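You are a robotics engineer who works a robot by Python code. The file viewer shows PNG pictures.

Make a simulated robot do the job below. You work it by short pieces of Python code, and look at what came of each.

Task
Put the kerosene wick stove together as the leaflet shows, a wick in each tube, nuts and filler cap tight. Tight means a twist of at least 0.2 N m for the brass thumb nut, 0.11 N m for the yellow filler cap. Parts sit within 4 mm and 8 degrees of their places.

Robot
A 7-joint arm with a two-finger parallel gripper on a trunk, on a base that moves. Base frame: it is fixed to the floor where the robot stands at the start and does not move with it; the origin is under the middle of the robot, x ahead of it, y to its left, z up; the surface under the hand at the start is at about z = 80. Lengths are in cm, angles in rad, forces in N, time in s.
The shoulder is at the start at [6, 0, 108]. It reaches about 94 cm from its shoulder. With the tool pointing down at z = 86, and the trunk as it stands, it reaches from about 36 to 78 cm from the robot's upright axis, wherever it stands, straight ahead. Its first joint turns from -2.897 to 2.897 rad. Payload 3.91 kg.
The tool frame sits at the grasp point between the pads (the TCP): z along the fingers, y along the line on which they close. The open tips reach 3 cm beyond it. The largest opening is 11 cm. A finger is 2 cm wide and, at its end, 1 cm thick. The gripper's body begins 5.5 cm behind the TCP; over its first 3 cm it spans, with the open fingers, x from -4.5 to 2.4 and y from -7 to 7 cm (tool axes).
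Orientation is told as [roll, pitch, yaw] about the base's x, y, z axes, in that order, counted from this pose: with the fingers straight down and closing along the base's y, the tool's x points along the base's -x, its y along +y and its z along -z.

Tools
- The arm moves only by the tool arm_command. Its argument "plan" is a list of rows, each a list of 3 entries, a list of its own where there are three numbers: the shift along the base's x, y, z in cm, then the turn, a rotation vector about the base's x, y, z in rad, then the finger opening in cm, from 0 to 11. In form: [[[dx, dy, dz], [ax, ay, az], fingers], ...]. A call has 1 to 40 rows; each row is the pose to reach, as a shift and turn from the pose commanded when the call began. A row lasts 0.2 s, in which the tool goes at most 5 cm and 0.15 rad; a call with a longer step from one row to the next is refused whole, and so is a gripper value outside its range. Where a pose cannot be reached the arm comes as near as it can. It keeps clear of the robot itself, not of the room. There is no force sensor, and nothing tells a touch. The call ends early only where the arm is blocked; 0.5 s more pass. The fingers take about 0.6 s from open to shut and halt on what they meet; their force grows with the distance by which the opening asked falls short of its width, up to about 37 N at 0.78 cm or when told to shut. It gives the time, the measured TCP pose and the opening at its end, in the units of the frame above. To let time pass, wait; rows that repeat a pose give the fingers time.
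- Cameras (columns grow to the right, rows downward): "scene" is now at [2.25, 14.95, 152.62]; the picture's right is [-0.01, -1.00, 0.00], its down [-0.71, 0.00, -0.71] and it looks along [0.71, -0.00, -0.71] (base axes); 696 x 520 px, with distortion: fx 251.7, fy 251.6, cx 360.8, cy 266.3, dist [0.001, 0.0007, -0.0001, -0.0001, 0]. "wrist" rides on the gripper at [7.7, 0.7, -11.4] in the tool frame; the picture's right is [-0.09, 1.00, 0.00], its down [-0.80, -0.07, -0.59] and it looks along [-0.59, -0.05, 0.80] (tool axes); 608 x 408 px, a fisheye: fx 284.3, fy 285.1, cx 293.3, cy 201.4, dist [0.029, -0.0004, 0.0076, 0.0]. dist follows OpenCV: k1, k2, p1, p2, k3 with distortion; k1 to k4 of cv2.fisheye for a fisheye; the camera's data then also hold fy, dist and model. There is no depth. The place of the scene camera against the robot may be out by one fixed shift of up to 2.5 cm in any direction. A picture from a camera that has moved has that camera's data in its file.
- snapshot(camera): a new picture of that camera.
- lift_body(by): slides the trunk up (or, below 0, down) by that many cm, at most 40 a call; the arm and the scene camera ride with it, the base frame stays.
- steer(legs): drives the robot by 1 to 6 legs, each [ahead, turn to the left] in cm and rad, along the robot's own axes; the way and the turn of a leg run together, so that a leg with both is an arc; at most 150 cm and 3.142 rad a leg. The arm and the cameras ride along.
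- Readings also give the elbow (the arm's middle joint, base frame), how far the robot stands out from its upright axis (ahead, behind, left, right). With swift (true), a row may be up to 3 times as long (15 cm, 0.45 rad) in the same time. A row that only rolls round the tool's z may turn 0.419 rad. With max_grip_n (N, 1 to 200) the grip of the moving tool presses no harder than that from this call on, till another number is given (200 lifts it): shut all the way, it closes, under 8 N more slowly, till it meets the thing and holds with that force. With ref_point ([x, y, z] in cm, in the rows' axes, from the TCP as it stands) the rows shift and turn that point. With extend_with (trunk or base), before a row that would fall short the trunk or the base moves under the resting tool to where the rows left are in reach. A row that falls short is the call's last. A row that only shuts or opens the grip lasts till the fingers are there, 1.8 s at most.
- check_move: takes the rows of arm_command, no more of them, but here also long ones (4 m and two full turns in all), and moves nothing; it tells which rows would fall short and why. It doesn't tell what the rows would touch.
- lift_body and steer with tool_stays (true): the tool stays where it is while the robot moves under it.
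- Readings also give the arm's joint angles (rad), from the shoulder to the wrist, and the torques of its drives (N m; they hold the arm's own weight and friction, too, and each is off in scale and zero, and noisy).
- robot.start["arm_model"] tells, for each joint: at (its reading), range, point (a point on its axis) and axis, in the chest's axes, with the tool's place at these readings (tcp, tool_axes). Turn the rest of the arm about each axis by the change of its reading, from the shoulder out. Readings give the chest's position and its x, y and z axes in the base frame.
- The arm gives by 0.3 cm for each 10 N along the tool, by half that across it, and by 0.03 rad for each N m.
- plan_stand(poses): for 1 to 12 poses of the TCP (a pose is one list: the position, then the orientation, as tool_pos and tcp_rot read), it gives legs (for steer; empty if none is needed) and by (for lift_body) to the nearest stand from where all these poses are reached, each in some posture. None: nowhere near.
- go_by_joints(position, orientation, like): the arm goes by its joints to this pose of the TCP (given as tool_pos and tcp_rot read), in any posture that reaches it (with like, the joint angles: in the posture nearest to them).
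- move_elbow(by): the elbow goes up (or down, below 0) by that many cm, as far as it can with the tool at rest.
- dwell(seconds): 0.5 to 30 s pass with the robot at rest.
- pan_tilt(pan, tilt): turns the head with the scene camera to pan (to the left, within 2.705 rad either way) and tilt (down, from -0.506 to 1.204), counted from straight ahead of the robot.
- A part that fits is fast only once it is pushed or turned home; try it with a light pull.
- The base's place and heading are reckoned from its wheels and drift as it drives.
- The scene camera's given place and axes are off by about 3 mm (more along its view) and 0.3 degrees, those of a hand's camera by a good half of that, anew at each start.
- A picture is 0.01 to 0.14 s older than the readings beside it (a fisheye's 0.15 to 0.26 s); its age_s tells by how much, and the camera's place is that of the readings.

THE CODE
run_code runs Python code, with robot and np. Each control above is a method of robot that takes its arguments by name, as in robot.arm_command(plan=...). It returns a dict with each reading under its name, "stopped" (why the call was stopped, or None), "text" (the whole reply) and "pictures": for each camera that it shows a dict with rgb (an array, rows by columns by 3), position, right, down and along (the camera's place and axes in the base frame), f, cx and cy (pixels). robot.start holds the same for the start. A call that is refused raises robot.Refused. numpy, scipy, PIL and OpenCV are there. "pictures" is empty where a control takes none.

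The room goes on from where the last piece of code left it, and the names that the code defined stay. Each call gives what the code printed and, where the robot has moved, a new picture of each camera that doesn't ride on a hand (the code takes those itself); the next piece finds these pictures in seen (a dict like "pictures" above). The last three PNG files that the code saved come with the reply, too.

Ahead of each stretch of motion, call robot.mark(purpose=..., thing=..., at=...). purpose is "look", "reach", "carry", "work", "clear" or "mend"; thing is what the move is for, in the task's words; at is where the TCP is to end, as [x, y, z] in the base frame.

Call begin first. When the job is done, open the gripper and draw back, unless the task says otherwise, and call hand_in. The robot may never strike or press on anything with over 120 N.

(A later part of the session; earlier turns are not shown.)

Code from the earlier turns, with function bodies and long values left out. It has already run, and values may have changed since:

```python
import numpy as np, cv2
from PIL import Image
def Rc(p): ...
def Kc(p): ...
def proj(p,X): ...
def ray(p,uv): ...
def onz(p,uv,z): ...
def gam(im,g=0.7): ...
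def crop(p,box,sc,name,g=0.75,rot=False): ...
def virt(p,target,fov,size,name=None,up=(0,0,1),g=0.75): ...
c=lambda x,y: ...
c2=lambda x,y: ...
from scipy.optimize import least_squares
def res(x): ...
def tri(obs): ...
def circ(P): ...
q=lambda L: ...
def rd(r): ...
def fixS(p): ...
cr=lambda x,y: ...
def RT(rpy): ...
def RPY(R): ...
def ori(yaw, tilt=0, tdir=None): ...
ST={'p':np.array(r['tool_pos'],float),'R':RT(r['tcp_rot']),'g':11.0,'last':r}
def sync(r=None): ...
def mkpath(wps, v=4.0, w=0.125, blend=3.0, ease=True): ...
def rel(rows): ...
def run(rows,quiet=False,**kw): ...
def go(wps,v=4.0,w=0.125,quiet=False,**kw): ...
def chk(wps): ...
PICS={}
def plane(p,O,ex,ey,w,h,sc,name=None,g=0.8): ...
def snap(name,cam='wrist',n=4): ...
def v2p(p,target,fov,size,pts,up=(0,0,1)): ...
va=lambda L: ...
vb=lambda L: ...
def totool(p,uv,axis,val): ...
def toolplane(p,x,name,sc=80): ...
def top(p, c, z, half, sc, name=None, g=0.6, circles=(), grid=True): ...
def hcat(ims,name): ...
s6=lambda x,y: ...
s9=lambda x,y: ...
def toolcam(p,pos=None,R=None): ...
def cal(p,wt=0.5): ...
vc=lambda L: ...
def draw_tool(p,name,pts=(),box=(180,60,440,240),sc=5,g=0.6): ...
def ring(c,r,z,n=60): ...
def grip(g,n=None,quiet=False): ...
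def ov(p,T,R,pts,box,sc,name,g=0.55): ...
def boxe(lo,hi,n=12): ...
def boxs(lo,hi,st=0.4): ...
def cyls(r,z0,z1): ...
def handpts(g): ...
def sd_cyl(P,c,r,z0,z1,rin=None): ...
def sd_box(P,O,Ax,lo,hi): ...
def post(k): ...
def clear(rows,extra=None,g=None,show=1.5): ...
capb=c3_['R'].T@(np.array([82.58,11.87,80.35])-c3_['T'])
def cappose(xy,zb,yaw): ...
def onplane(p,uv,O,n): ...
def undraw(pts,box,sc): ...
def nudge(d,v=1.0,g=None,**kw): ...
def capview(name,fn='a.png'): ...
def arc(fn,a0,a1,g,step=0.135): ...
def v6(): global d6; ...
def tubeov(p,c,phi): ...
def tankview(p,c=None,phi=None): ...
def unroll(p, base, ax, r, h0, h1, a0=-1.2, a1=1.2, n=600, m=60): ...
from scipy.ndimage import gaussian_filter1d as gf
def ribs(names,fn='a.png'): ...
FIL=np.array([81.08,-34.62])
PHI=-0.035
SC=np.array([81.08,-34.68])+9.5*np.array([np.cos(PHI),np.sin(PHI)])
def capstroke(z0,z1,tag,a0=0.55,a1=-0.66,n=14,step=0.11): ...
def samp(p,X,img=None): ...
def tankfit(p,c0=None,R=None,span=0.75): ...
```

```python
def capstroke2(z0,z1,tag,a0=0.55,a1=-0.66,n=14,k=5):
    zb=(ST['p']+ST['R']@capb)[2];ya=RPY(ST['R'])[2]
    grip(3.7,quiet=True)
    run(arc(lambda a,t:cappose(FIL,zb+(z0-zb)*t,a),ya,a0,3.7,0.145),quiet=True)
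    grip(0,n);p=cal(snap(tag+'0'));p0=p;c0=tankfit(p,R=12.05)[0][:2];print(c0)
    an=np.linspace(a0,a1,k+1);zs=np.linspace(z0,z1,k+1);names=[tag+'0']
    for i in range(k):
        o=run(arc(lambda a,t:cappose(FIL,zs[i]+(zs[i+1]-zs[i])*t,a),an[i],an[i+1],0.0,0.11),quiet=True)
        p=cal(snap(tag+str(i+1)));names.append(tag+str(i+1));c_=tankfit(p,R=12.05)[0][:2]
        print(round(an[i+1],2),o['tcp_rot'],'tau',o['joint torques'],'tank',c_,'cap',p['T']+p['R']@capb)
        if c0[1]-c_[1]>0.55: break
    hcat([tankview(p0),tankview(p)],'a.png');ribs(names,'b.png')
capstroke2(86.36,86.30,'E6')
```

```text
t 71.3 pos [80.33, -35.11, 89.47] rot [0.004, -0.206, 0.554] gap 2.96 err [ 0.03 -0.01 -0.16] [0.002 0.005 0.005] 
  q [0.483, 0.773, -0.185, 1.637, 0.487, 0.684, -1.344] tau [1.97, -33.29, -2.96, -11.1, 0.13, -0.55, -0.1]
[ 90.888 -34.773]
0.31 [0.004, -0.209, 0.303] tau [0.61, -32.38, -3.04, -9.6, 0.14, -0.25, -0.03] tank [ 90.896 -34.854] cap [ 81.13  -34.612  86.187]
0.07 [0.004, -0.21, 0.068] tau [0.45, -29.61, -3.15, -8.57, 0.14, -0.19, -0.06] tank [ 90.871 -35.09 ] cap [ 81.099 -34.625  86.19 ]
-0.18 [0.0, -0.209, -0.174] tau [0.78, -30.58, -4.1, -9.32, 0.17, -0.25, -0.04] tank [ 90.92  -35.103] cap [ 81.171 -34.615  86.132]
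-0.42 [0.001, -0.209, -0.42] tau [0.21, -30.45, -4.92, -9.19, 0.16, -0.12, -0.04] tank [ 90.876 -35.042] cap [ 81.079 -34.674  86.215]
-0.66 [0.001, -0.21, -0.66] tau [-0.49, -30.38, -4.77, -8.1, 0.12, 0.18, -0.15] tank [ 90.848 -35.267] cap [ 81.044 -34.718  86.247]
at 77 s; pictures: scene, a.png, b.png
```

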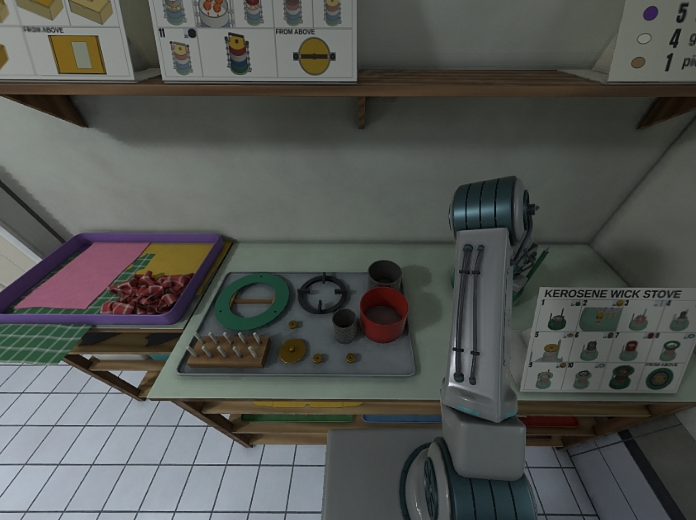

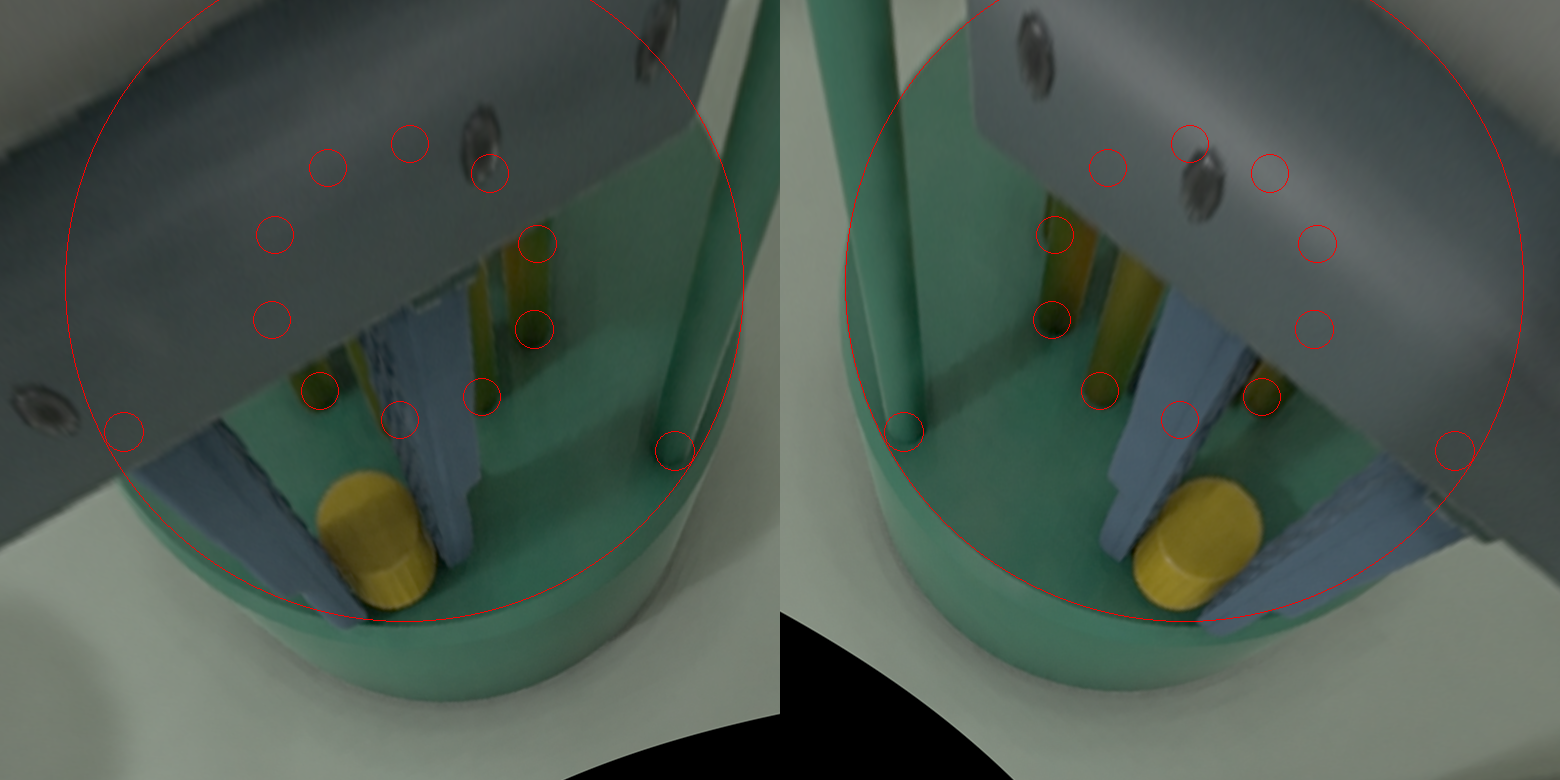

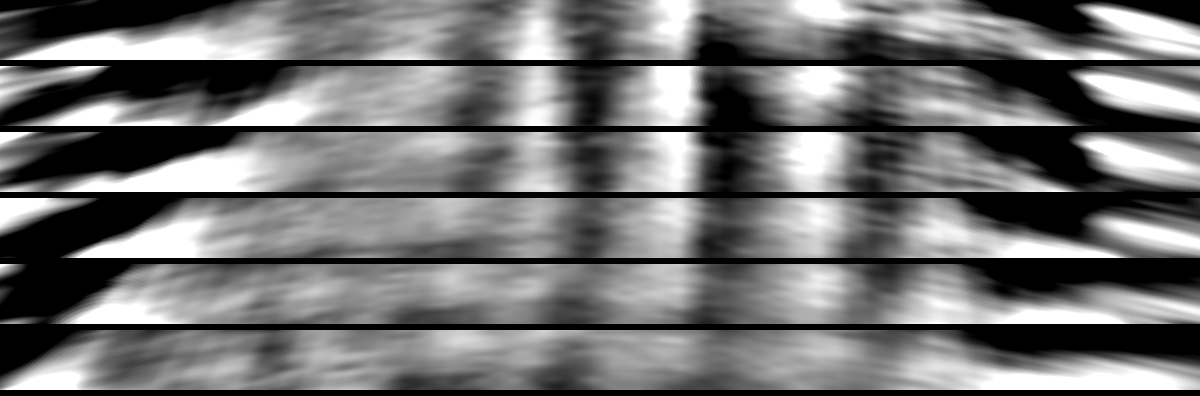

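```python
def capheight(p):
    # lower front edge and upper far edge of the yellow blob, as heights on the cap's axis
    az=np.arctan2(*(p['position'][:2]-FIL)[::-1]);c=(p['T']+p['R']@capb)[:2];out=[]
    for s,zz in ((1,np.linspace(85.6,87,141)),(-1,np.linspace(87.2,88.6,141))):
        a=az+np.linspace(-.3,.3,9)
        X=np.stack(np.broadcast_arrays(c[0]+s*1.48*np.cos(a)[:,None],c[1]+s*1.48*np.sin(a)[:,None],zz[None,:]),-1)
        v,m=samp(p,X);f=(v[...,0]).mean(0);g=gf(f,4,order=1)*s;out.append(round(zz[g.argmax()],2))
    return out
print([(n,capheight(cal(PICS[n]))) for n in ('D4','D5','D7','D10','E4b','E5b','E60','E65')])
capstroke2(86.32,86.27,'E7')
```

```text
[('D4', [np.float64(86.54), np.float64(88.12)]), ('D5', [np.float64(86.5), np.float64(88.07)]), ('D7', [np.float64(86.43), np.float64(88.03)]), ('D10', [np.float64(86.28), np.float64(87.89)]), ('E4b', [np.float64(86.28), np.float64(87.87)]), ('E5b', [np.float64(86.19), np.float64(87.76)]), ('E60', [np.float64(86.19), np.float64(87.77)]), ('E65', [np.float64(86.2), np.float64(87.79)])]
t 81.5 pos [80.32, -35.2, 89.44] rot [0.005, -0.207, 0.553] gap 2.96 err [ 0.02 -0.1  -0.15] [0.003 0.005 0.004] 
  q [0.482, 0.773, -0.187, 1.641, 0.494, 0.681, -1.349] tau [0.69, -32.69, -1.99, -10.34, 0.15, -0.16, -0.07]
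[ 90.884 -34.759]
0.31 [0.005, -0.209, 0.305] tau [1.69, -31.61, -3.29, -10.96, 0.14, -0.4, 0.01] tank [ 90.841 -34.859] cap [ 81.006 -34.641  86.131]
0.07 [0.002, -0.207, 0.065] tau [0.45, -34.8, -3.06, -12.03, 0.47, -0.6, -0.05] tank [ 90.865 -35.103] cap [ 81.022 -34.68   86.144]
-0.18 [0.001, -0.206, -0.177] tau [0.33, -32.42, -3.56, -11.72, 0.39, -0.39, -0.07] tank [ 90.927 -34.979] cap [ 81.098 -34.604  86.102]
-0.42 [-0.005, -0.207, -0.416] tau [0.56, -32.4, -4.69, -11.0, 0.39, -0.6, -0.07] tank [ 90.857 -35.251] cap [ 81.027 -34.674  86.078]
-0.66 [-0.001, -0.212, -0.663] tau [0.12, -30.73, -6.09, -9.7, 0.05, -0.24, 0.02] tank [ 90.824 -34.909] cap [ 80.95  -34.691  86.053]
at 88 s; pictures: scene, a.png, b.png
```

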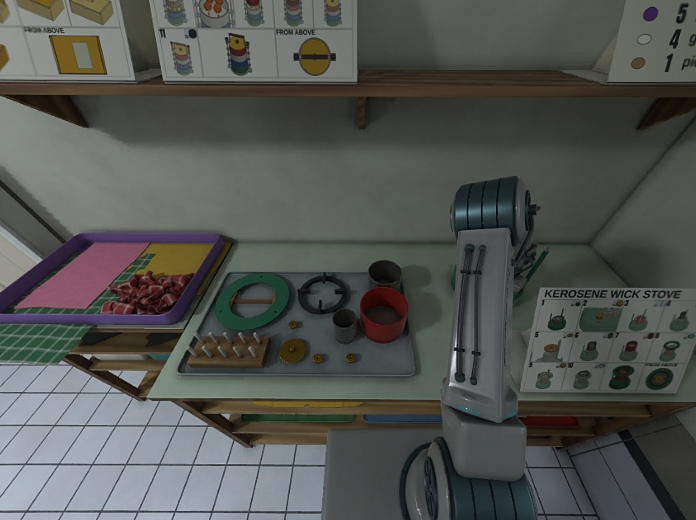

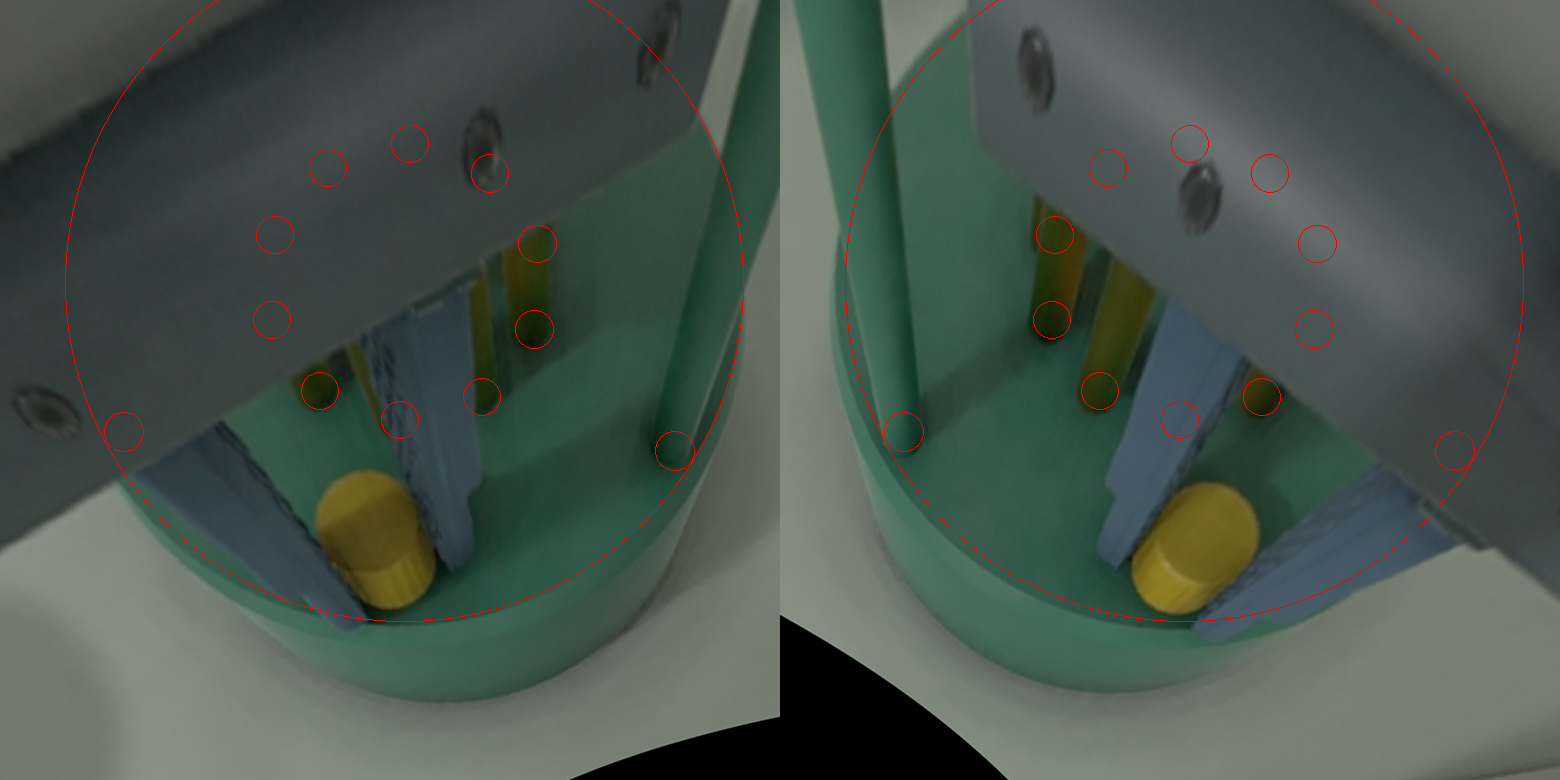

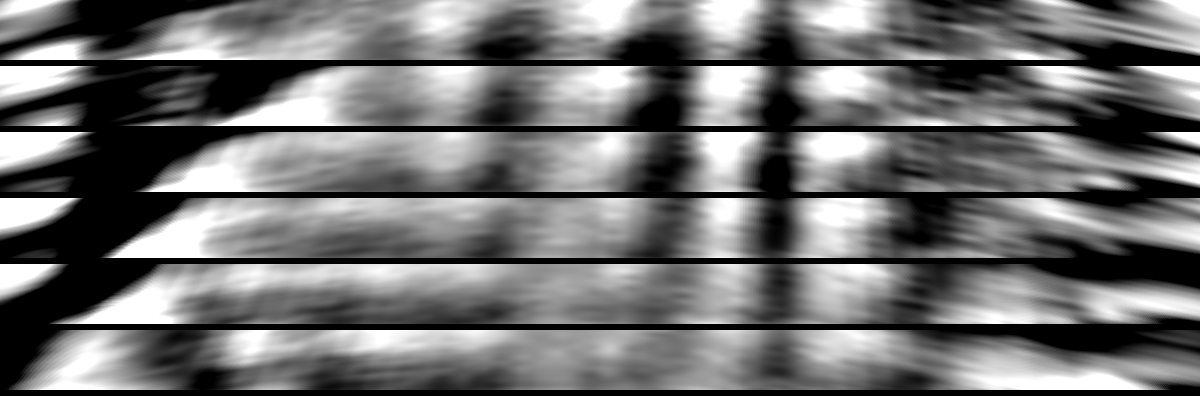

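```python
capstroke2(86.32,86.29,'E8',k=6)
```

```text
t 92.3 pos [80.23, -35.15, 89.45] rot [0.001, -0.207, 0.548] gap 2.9 err [-0.07 -0.05 -0.14] [-0.     0.003 -0.002] 
  q [0.482, 0.768, -0.187, 1.642, 0.492, 0.679, -1.344] tau [0.63, -33.03, -1.88, -10.18, 0.11, -0.12, -0.06]
[ 90.835 -34.786]
0.35 [0.003, -0.208, 0.35] tau [0.12, -31.24, -2.45, -10.37, 0.25, -0.14, -0.02] tank [ 90.863 -35.162] cap [ 81.035 -34.673  86.105]
0.15 [0.003, -0.205, 0.149] tau [0.01, -32.19, -2.55, -11.87, 0.38, -0.29, -0.04] tank [ 90.935 -35.099] cap [ 81.054 -34.605  86.214]
-0.05 [0.004, -0.205, -0.055] tau [0.2, -31.62, -3.27, -11.72, 0.29, -0.42, -0.06] tank [ 90.889 -35.126] cap [ 80.997 -34.626  86.235]
-0.26 [0.002, -0.203, -0.257] tau [0.51, -31.18, -4.46, -9.73, 0.18, -0.33, -0.1] tank [ 90.844 -35.111] cap [ 80.987 -34.572  86.12 ]
-0.46 [0.003, -0.204, -0.457] tau [0.81, -31.35, -6.69, -11.66, 0.12, -0.79, 0.02] tank [ 90.854 -35.152] cap [ 80.97  -34.597  86.147]
-0.66 [0.002, -0.208, -0.658] tau [0.37, -31.22, -5.89, -10.96, 0.27, -0.45, -0.05] tank [ 90.918 -35.159] cap [ 81.041 -34.59   86.183]
at 98 s; pictures: scene, a.png, b.png
```

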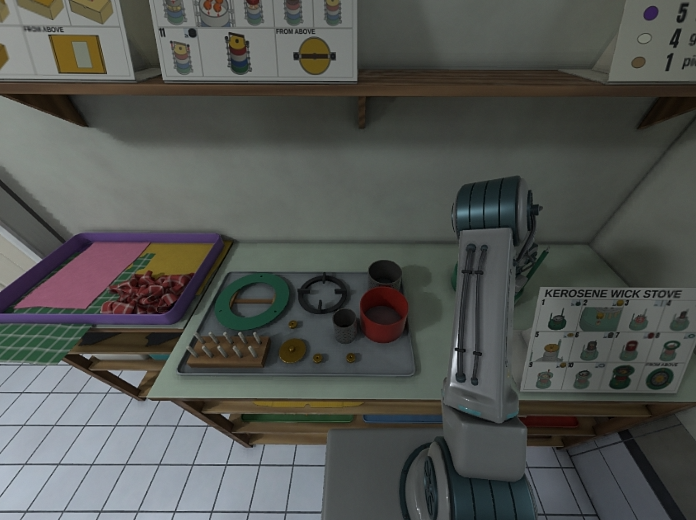

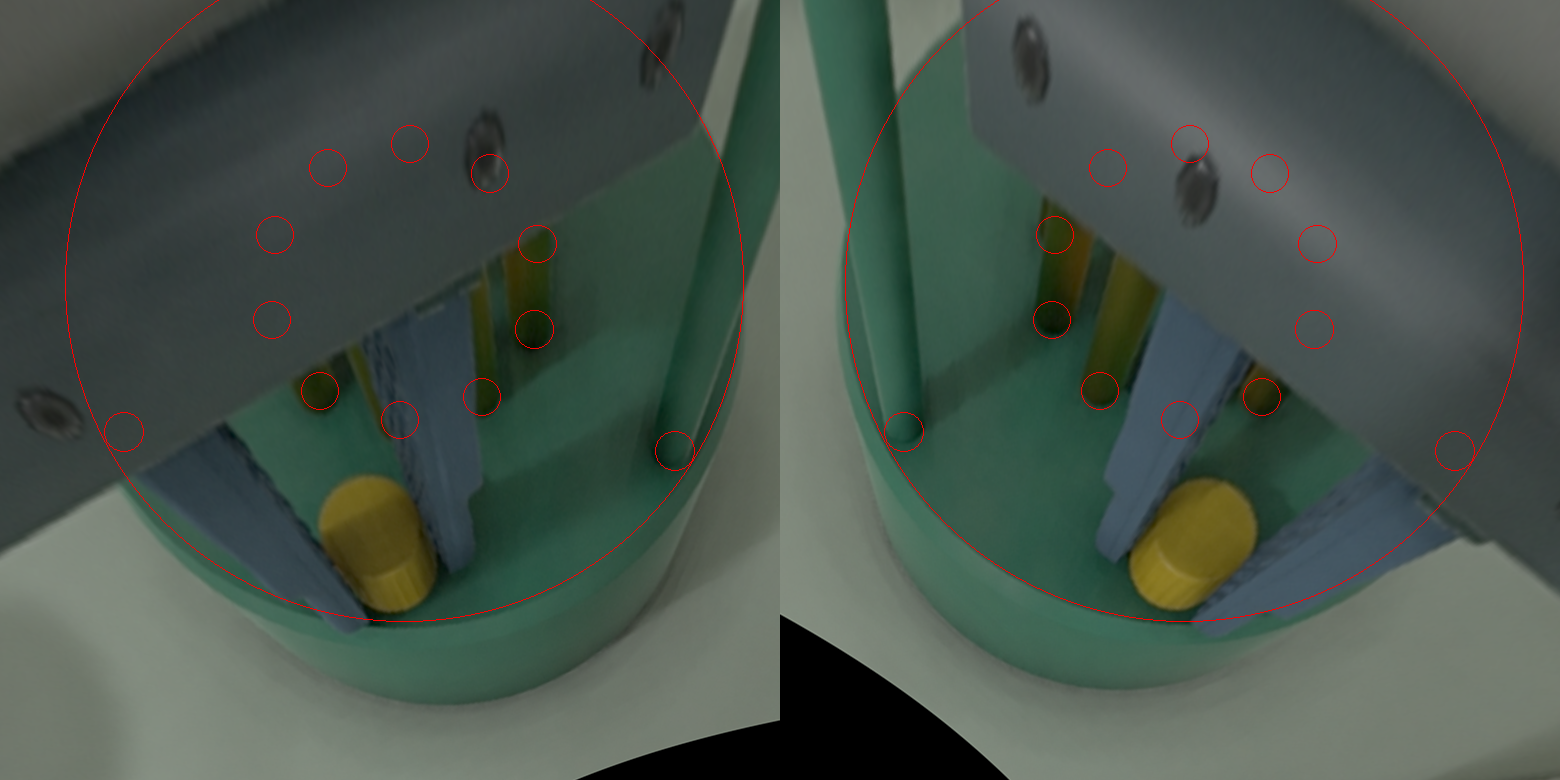

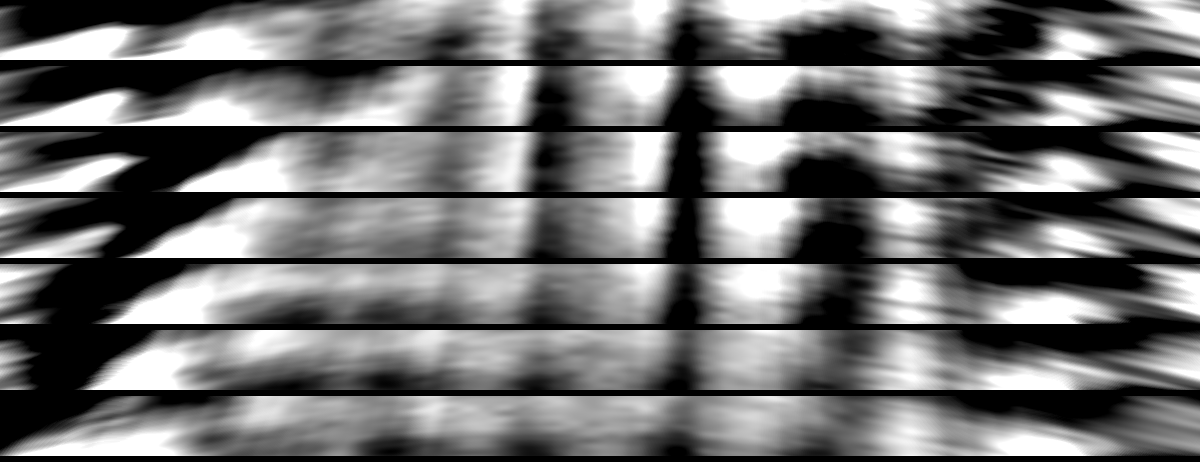

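```python
for n in ['D4','D6','D8','E4a','E5a','E60','E70','E80','D5','D7','D10','E4b','E5b','E65','E75','E86','E81','E82','E83','E84','E85']:
    p=cal(PICS[n]);print(n,capheight(p),(p['T']+p['R']@capb))
L=[]
for n in ('D4','E4a','E60','E80'):
    p=PICS[n];L.append(np.array(Image.fromarray(gam(p['rgb'],0.55)).crop((255,110,335,210)).resize((480,600),Image.BICUBIC).rotate(180)))
L2_=[]
for n in ('D5','E4b','E65','E86'):
    p=PICS[n];L2_.append(np.array(Image.fromarray(gam(p['rgb'],0.55)).crop((255,110,335,210)).resize((480,600),Image.BICUBIC).rotate(180)))
Image.fromarray(np.concatenate([np.concatenate(L,1),np.concatenate(L2_,1)],0)).save('a.png')
```

```text
D4 [np.float64(86.54), np.float64(88.12)] [ 81.02  -34.579  86.561]
D6 [np.float64(86.47), np.float64(88.04)] [ 81.221 -34.627  86.473]
D8 [np.float64(86.33), np.float64(87.94)] [ 81.064 -34.56   86.383]
E4a [np.float64(86.33), np.float64(87.92)] [ 81.08  -34.614  86.305]
E5a [np.float64(86.3), np.float64(87.88)] [ 81.118 -34.539  86.301]
E60 [np.float64(86.19), np.float64(87.77)] [ 81.107 -34.608  86.221]
E70 [np.float64(86.28), np.float64(87.84)] [ 81.052 -34.623  86.188]
E80 [np.float64(86.19), np.float64(87.73)] [ 80.987 -34.653  86.162]
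D5 [np.float64(86.5), np.float64(88.07)] [ 81.03  -34.692  86.519]
D7 [np.float64(86.43), np.float64(88.03)] [ 81.102 -34.712  86.475]
D10 [np.float64(86.28), np.float64(87.89)] [ 81.075 -34.757  86.346]
E4b [np.float64(86.28), np.float64(87.87)] [ 81.03  -34.669  86.258]
E5b [np.float64(86.19), np.float64(87.76)] [ 81.012 -34.708  86.2  ]
E65 [np.float64(86.2), np.float64(87.79)] [ 81.044 -34.718  86.247]
E75 [np.float64(86.12), np.float64(87.68)] [ 80.95  -34.691  86.053]
E86 [np.float64(86.21), np.float64(87.75)] [ 81.041 -34.59   86.183]
E81 [np.float64(86.13), np.float64(87.67)] [ 81.035 -34.673  86.105]
E82 [np.float64(86.24), np.float64(87.79)] [ 81.054 -34.605  86.214]
E83 [np.float64(86.26), np.float64(87.8)] [ 80.997 -34.626  86.235]
E84 [np.float64(86.15), np.float64(87.69)] [ 80.987 -34.572  86.12 ]
E85 [np.float64(86.18), np.float64(87.72)] [ 80.97  -34.597  86.147]
at 98 s; pictures: a.png
```

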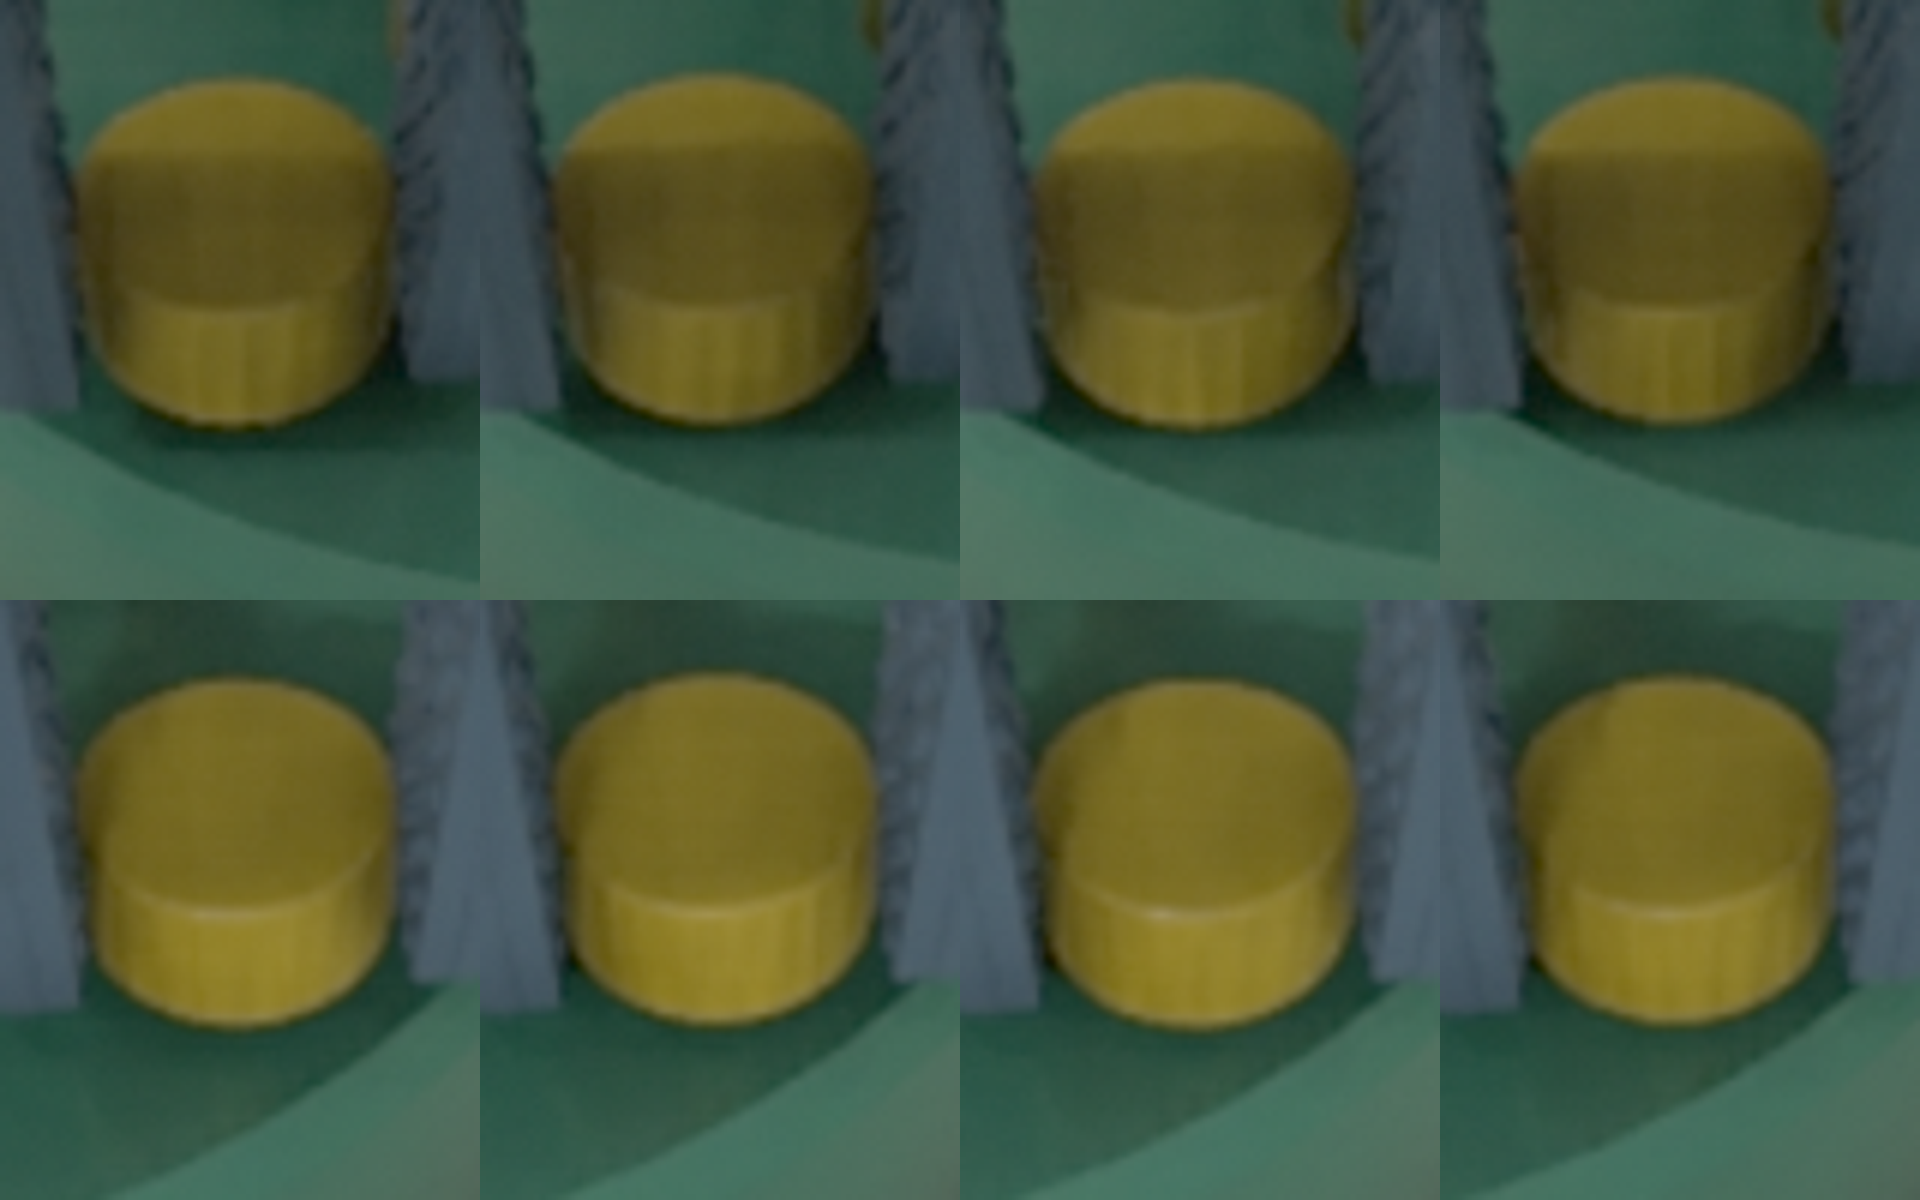

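```python
def relheight(p):
    c=(p['T']+p['R']@capb)[:2];hb,ht=capheight(p)
    # rim of the tank's flat top near the cap, found at z=86; its distance from the cap axis should be fixed
    a=np.pi+PHI+np.linspace(-.13,.13,21);rr=np.linspace(10.9,12.0,111)
    cc=c+9.5*np.array([np.cos(PHI),np.sin(PHI)])
    X=np.stack([cc[0]+np.cos(a)[:,None]*rr,cc[1]+np.sin(a)[:,None]*rr,np.full((21,111),86.)],-1)
    v,m=samp(p,X);g=gf(v[...,1],4,axis=1,order=1);i=g[:,10:-10].argmax(1)+10
    r=np.median(rr[i]);d=X[10,50]-p['position'];k=-(d[0]*np.cos(PHI)+d[1]*np.sin(PHI))/d[2]
    return round(hb+(r-11.3)/k,2),round(ht+(r-11.3)/k,2),round(r,2)
for n in ['D4','D6','D8','E4a','E5a','E60','E70','E80','D9','E61','E71','E81','E62','E72','E82','E83','E63','E73','E84','E64','E74','E85']:
    print(n,*relheight(cal(PICS[n])))
```

```text
D4 86.83 88.41 11.46
D6 86.81 88.38 11.48
D8 86.72 88.33 11.52
E4a 86.65 88.24 11.48
E5a 86.59 88.17 11.46
E60 86.55 88.13 11.5
E70 86.48 88.04 11.41
E80 86.42 87.96 11.43
D9 86.68 88.3 11.49
E61 86.51 88.1 11.53
E71 86.45 88.01 11.45
E81 86.38 87.92 11.46
E62 86.47 88.06 11.52
E72 86.45 88.01 11.44
E82 86.36 87.91 11.38
E83 86.35 87.89 11.36
E63 86.46 88.05 11.55
E73 86.41 87.96 11.44
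E84 86.34 87.88 11.42
E64 86.46 88.04 11.47
E74 86.39 87.94 11.44
E85 86.32 87.86 11.38
at 98 s; pictures: none, as the robot has not moved
```

```python
capstroke2(86.30,86.26,'E9',k=4)
print([relheight(cal(PICS['E9'+str(i)])) for i in range(4) if 'E9'+str(i) in PICS])
```

```text
t 102.6 pos [80.36, -35.11, 89.48] rot [0.004, -0.208, 0.551] gap 2.93 err [ 0.06 -0.01 -0.09] [0.003 0.003 0.002] 
  q [0.499, 0.771, -0.161, 1.639, 0.468, 0.675, -1.332] tau [0.65, -32.56, -2.0, -10.71, 0.06, -0.05, -0.07]
[ 90.869 -34.719]
0.25 [0.004, -0.207, 0.245] tau [1.27, -34.33, -4.71, -11.97, 0.1, -0.63, 0.01] tank [ 90.829 -34.963] cap [ 81.06  -34.604  86.078]
-0.05 [0.001, -0.209, -0.056] tau [0.6, -33.42, -3.88, -11.11, 0.07, -0.33, -0.09] tank [ 90.983 -34.78 ] cap [ 81.132 -34.621  86.195]
-0.36 [0.004, -0.203, -0.358] tau [0.19, -32.72, -5.88, -10.87, 0.02, -0.31, -0.03] tank [ 90.924 -34.854] cap [ 81.085 -34.691  86.175]
-0.66 [0.001, -0.209, -0.661] tau [0.34, -34.25, -6.27, -11.19, 0.22, -0.33, -0.04] tank [ 90.856 -34.859] cap [ 81.034 -34.671  86.108]
[(np.float64(86.39), np.float64(87.97), np.float64(11.45)), (np.float64(86.33), np.float64(87.92), np.float64(11.52)), (np.float64(86.32), np.float64(87.91), np.float64(11.44)), (np.float64(86.27), np.float64(87.85), np.float64(11.42))]
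at 109 s; pictures: scene, a.png, b.png
```

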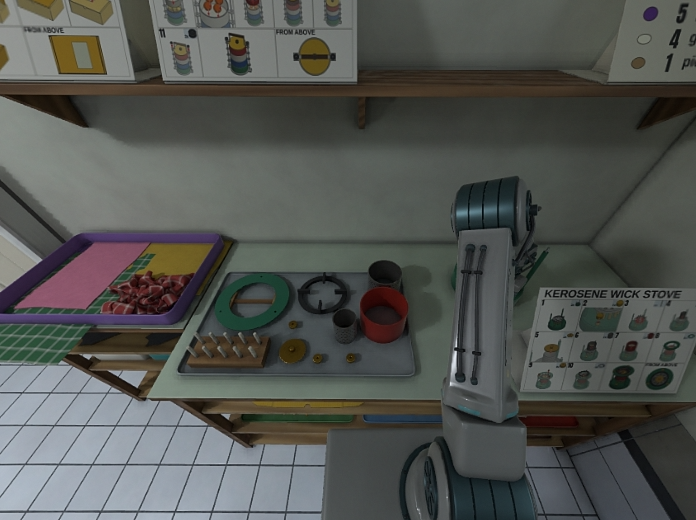

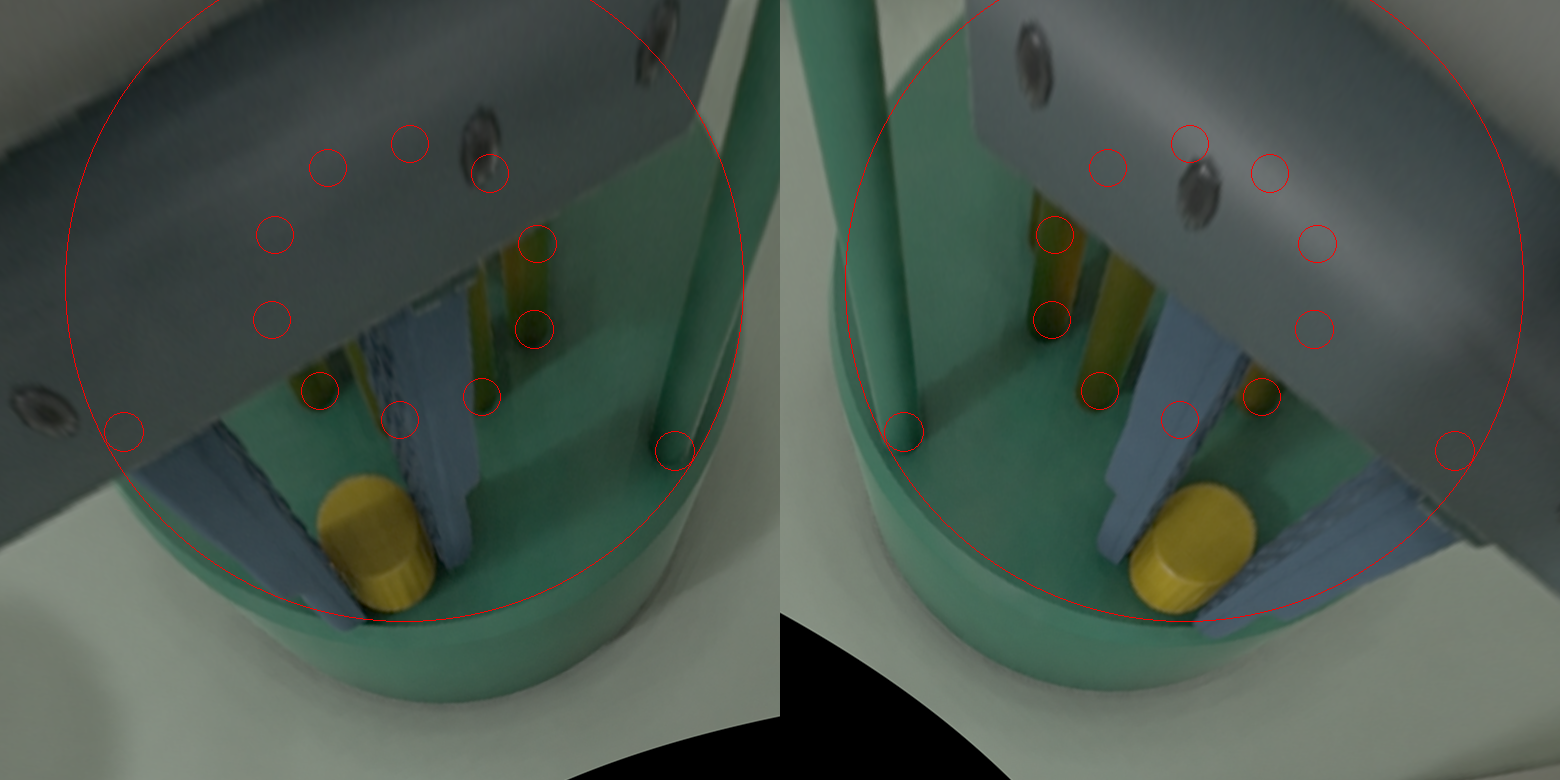

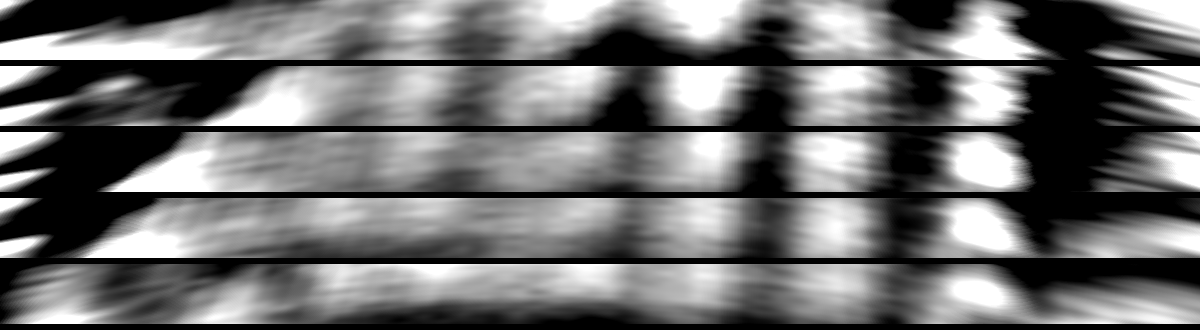

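```python
capstroke2(86.24,86.17,'F0',k=4)
print([relheight(cal(PICS['F0'+str(i)])) for i in range(4) if 'F0'+str(i) in PICS])
```

```text
t 114.0 pos [80.34, -35.17, 89.43] rot [0.005, -0.206, 0.549] gap 2.96 err [ 0.04 -0.07 -0.08] [0.002 0.005 0.   ] 
  q [0.501, 0.77, -0.159, 1.641, 0.461, 0.672, -1.323] tau [0.38, -32.94, -1.53, -10.05, 0.11, -0.2, -0.01]
[ 90.9   -34.735]
0.25 [0.002, -0.206, 0.248] tau [0.51, -32.19, -2.66, -9.52, 0.16, -0.18, -0.06] tank [ 90.846 -35.022] cap [ 80.984 -34.673  86.077]
-0.05 [0.001, -0.206, -0.054] tau [0.51, -30.92, -3.84, -9.05, 0.13, -0.22, -0.03] tank [ 90.856 -34.964] cap [ 80.978 -34.637  86.06 ]
-0.36 [0.003, -0.205, -0.356] tau [0.71, -30.39, -5.38, -9.38, 0.13, -0.32, -0.03] tank [ 90.856 -35.083] cap [ 80.965 -34.564  86.074]
-0.66 [0.0, -0.207, -0.659] tau [0.75, -31.19, -7.83, -9.46, -0.13, -0.58, -0.03] tank [ 90.826 -34.925] cap [ 80.928 -34.634  86.076]
[(np.float64(86.3), np.float64(87.83), np.float64(11.38)), (np.float64(86.27), np.float64(87.8), np.float64(11.42)), (np.float64(86.25), np.float64(87.78), np.float64(11.42)), (np.float64(86.22), np.float64(87.75), np.float64(11.39))]
at 119 s; pictures: scene, a.png, b.png
```

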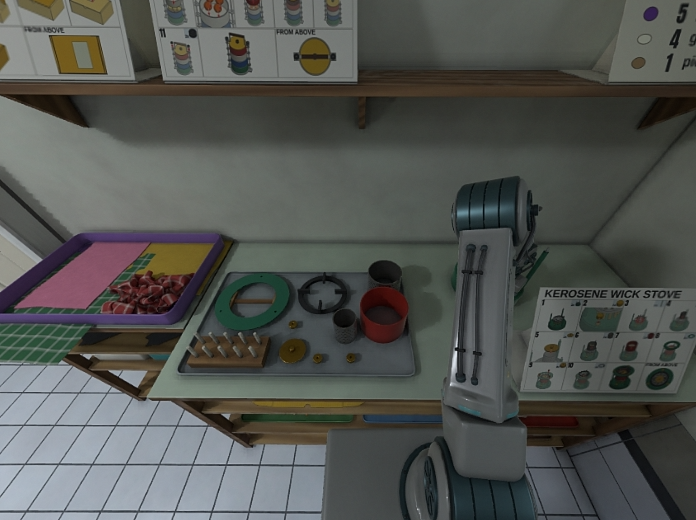

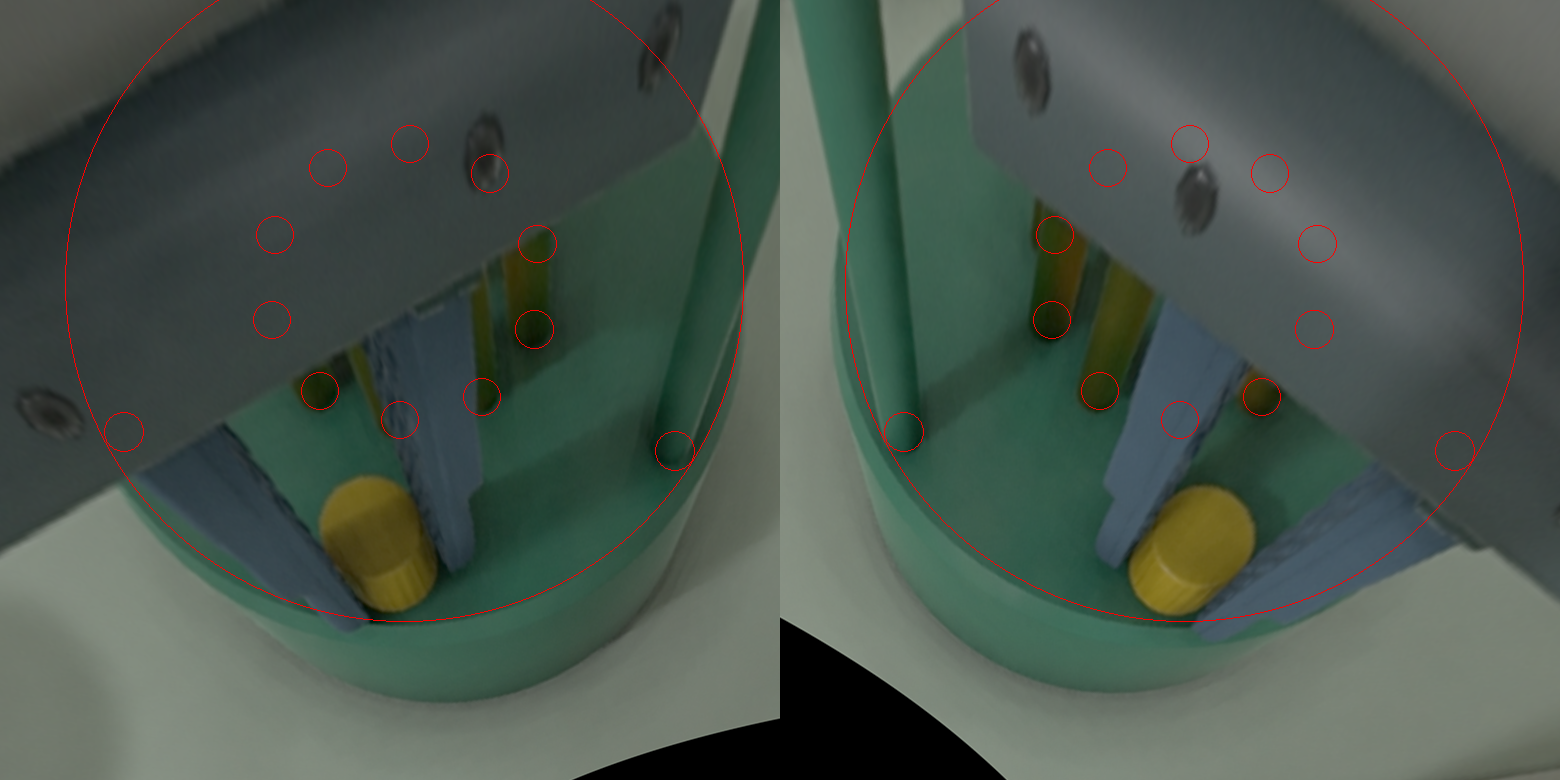

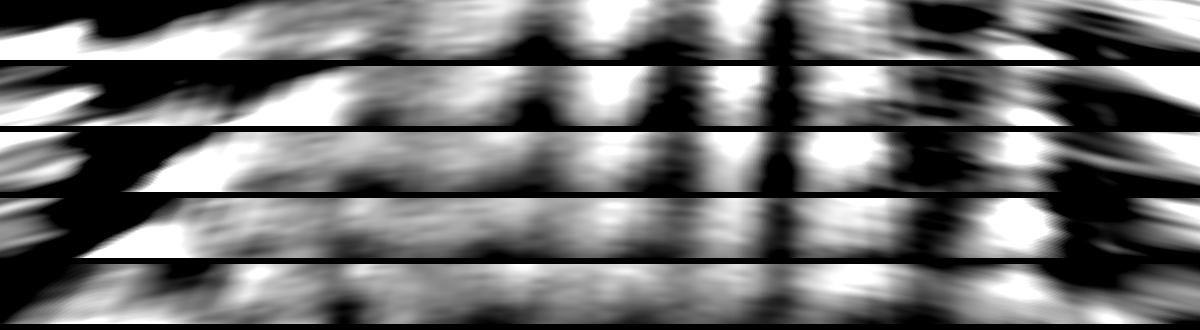

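```python
capstroke2(86.22,86.17,'F1',k=6)
print([relheight(cal(PICS['F1'+str(i)])) for i in range(6) if 'F1'+str(i) in PICS])
```

```text
t 123.5 pos [80.26, -35.26, 89.3] rot [0.003, -0.204, 0.549] gap 2.93 err [-0.04 -0.16 -0.19] [-0.     0.006 -0.   ] 
  q [0.501, 0.77, -0.159, 1.641, 0.459, 0.672, -1.319] tau [0.49, -31.94, -1.32, -10.41, 0.15, 0.02, -0.03]
[ 90.872 -34.745]
0.35 [0.008, -0.209, 0.348] tau [0.74, -34.36, -1.78, -11.95, 0.2, -0.2, -0.06] tank [ 90.863 -34.679] cap [ 80.993 -34.533  86.08 ]
0.15 [0.002, -0.204, 0.15] tau [0.02, -34.24, -2.81, -11.74, 0.21, -0.22, -0.05] tank [ 90.819 -34.777] cap [ 80.985 -34.63   86.059]
-0.05 [0.005, -0.208, -0.047] tau [0.7, -33.36, -3.93, -11.4, 0.47, -0.22, 0.14] tank [ 90.902 -35.036] cap [ 81.135 -34.61   86.035]
-0.26 [-0.001, -0.209, -0.254] tau [0.85, -30.68, -4.82, -9.74, 0.25, -0.36, 0.14] tank [ 90.915 -34.785] cap [ 81.09  -34.594  86.153]
-0.46 [0.001, -0.211, -0.448] tau [0.68, -30.67, -5.12, -9.18, 0.35, -0.21, 0.16] tank [ 90.861 -35.181] cap [ 81.082 -34.676  86.06 ]
-0.66 [0.0, -0.214, -0.652] tau [0.17, -28.91, -5.14, -8.19, 0.25, -0.03, 0.15] tank [ 90.863 -35.278] cap [ 81.102 -34.747  86.086]
[(np.float64(86.25), np.float64(87.78), np.float64(11.43)), (np.float64(86.23), np.float64(87.76), np.float64(11.4)), (np.float64(86.21), np.float64(87.77), np.float64(11.46)), (np.float64(86.19), np.float64(87.79), np.float64(11.53)), (np.float64(86.18), np.float64(87.79), np.float64(11.45)), (np.float64(86.17), np.float64(87.77), np.float64(11.5))]
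at 132 s; pictures: scene, a.png, b.png
```

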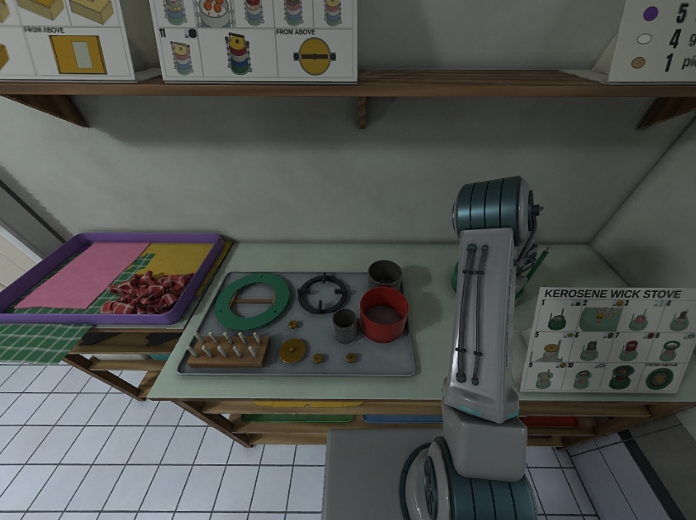

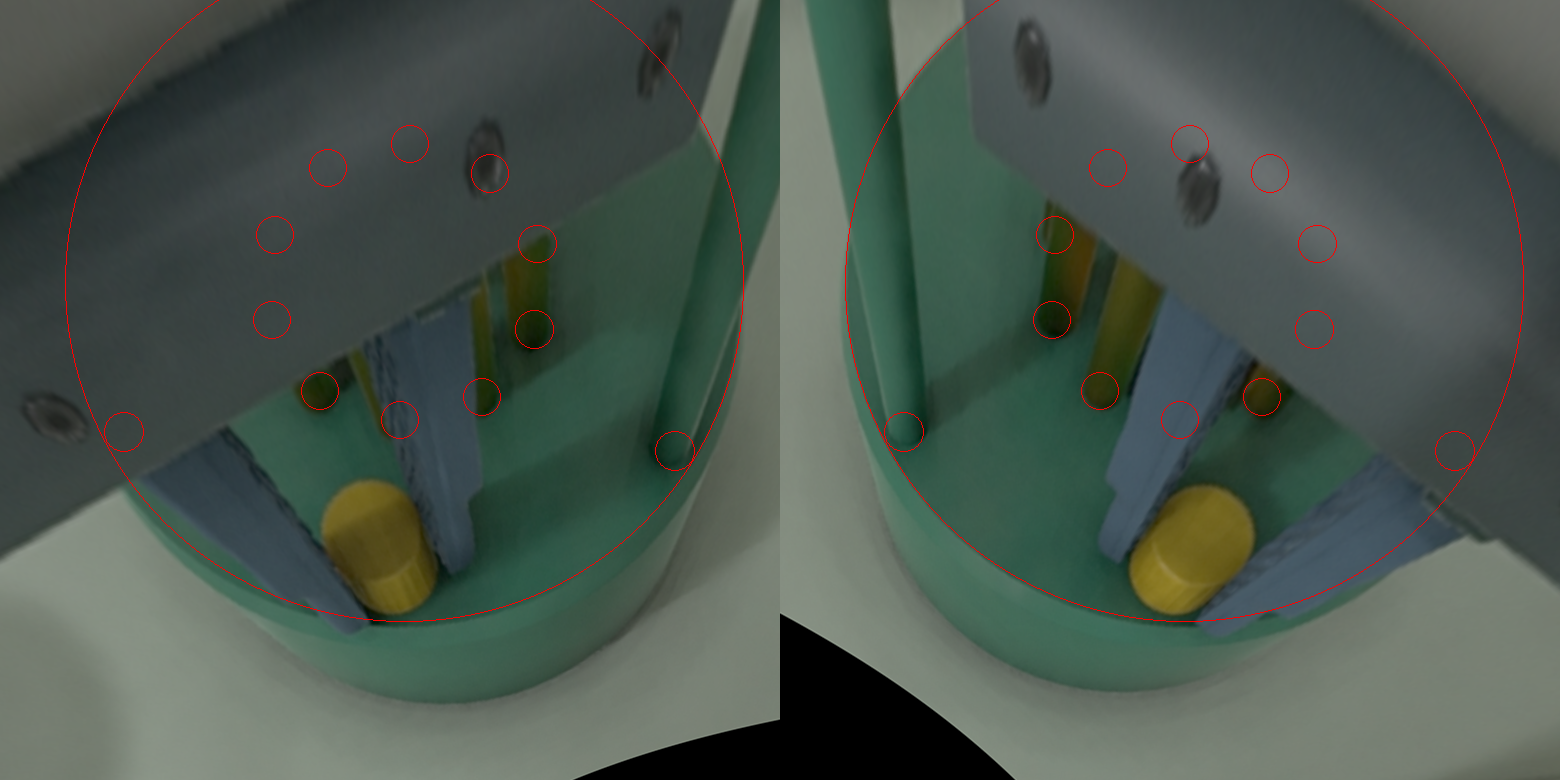

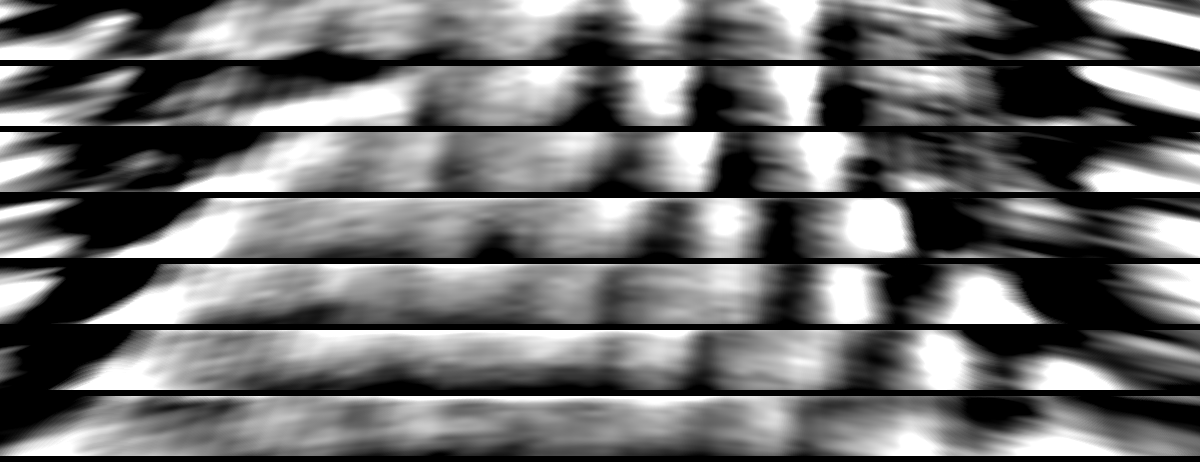

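```python
PHI=-0.035;SC=np.array([90.55,-34.95])
robot.mark(purpose='clear',thing='yellow filler cap',at=[76,-26,95])
grip(3.8,200,quiet=True)
wps=[(*cappose(FIL+[-0.5,0.4],88.6,-0.62),3.8),(*cappose((77,-27),92,-0.5),3.8)]
pW=np.array([48.5,36,97]);RW=ori(1.15)
wps2=[([68,-10,102],ori(-0.1),3.2),([53,20,102],ori(0.8),2.6),(pW,RW,2.2)]
rows=mkpath(wps+wps2,v=[2,3.5,4.4,4.4,4]);clear(rows)
print(robot.check_move(plan=rel(rows))['text'])
```

```text
22 rows {('finger', 'burner'): (0.45, 0), ('finger', 'tank'): (0.92, 0)}
every row is in reach
at 133 s; pictures: scene
```

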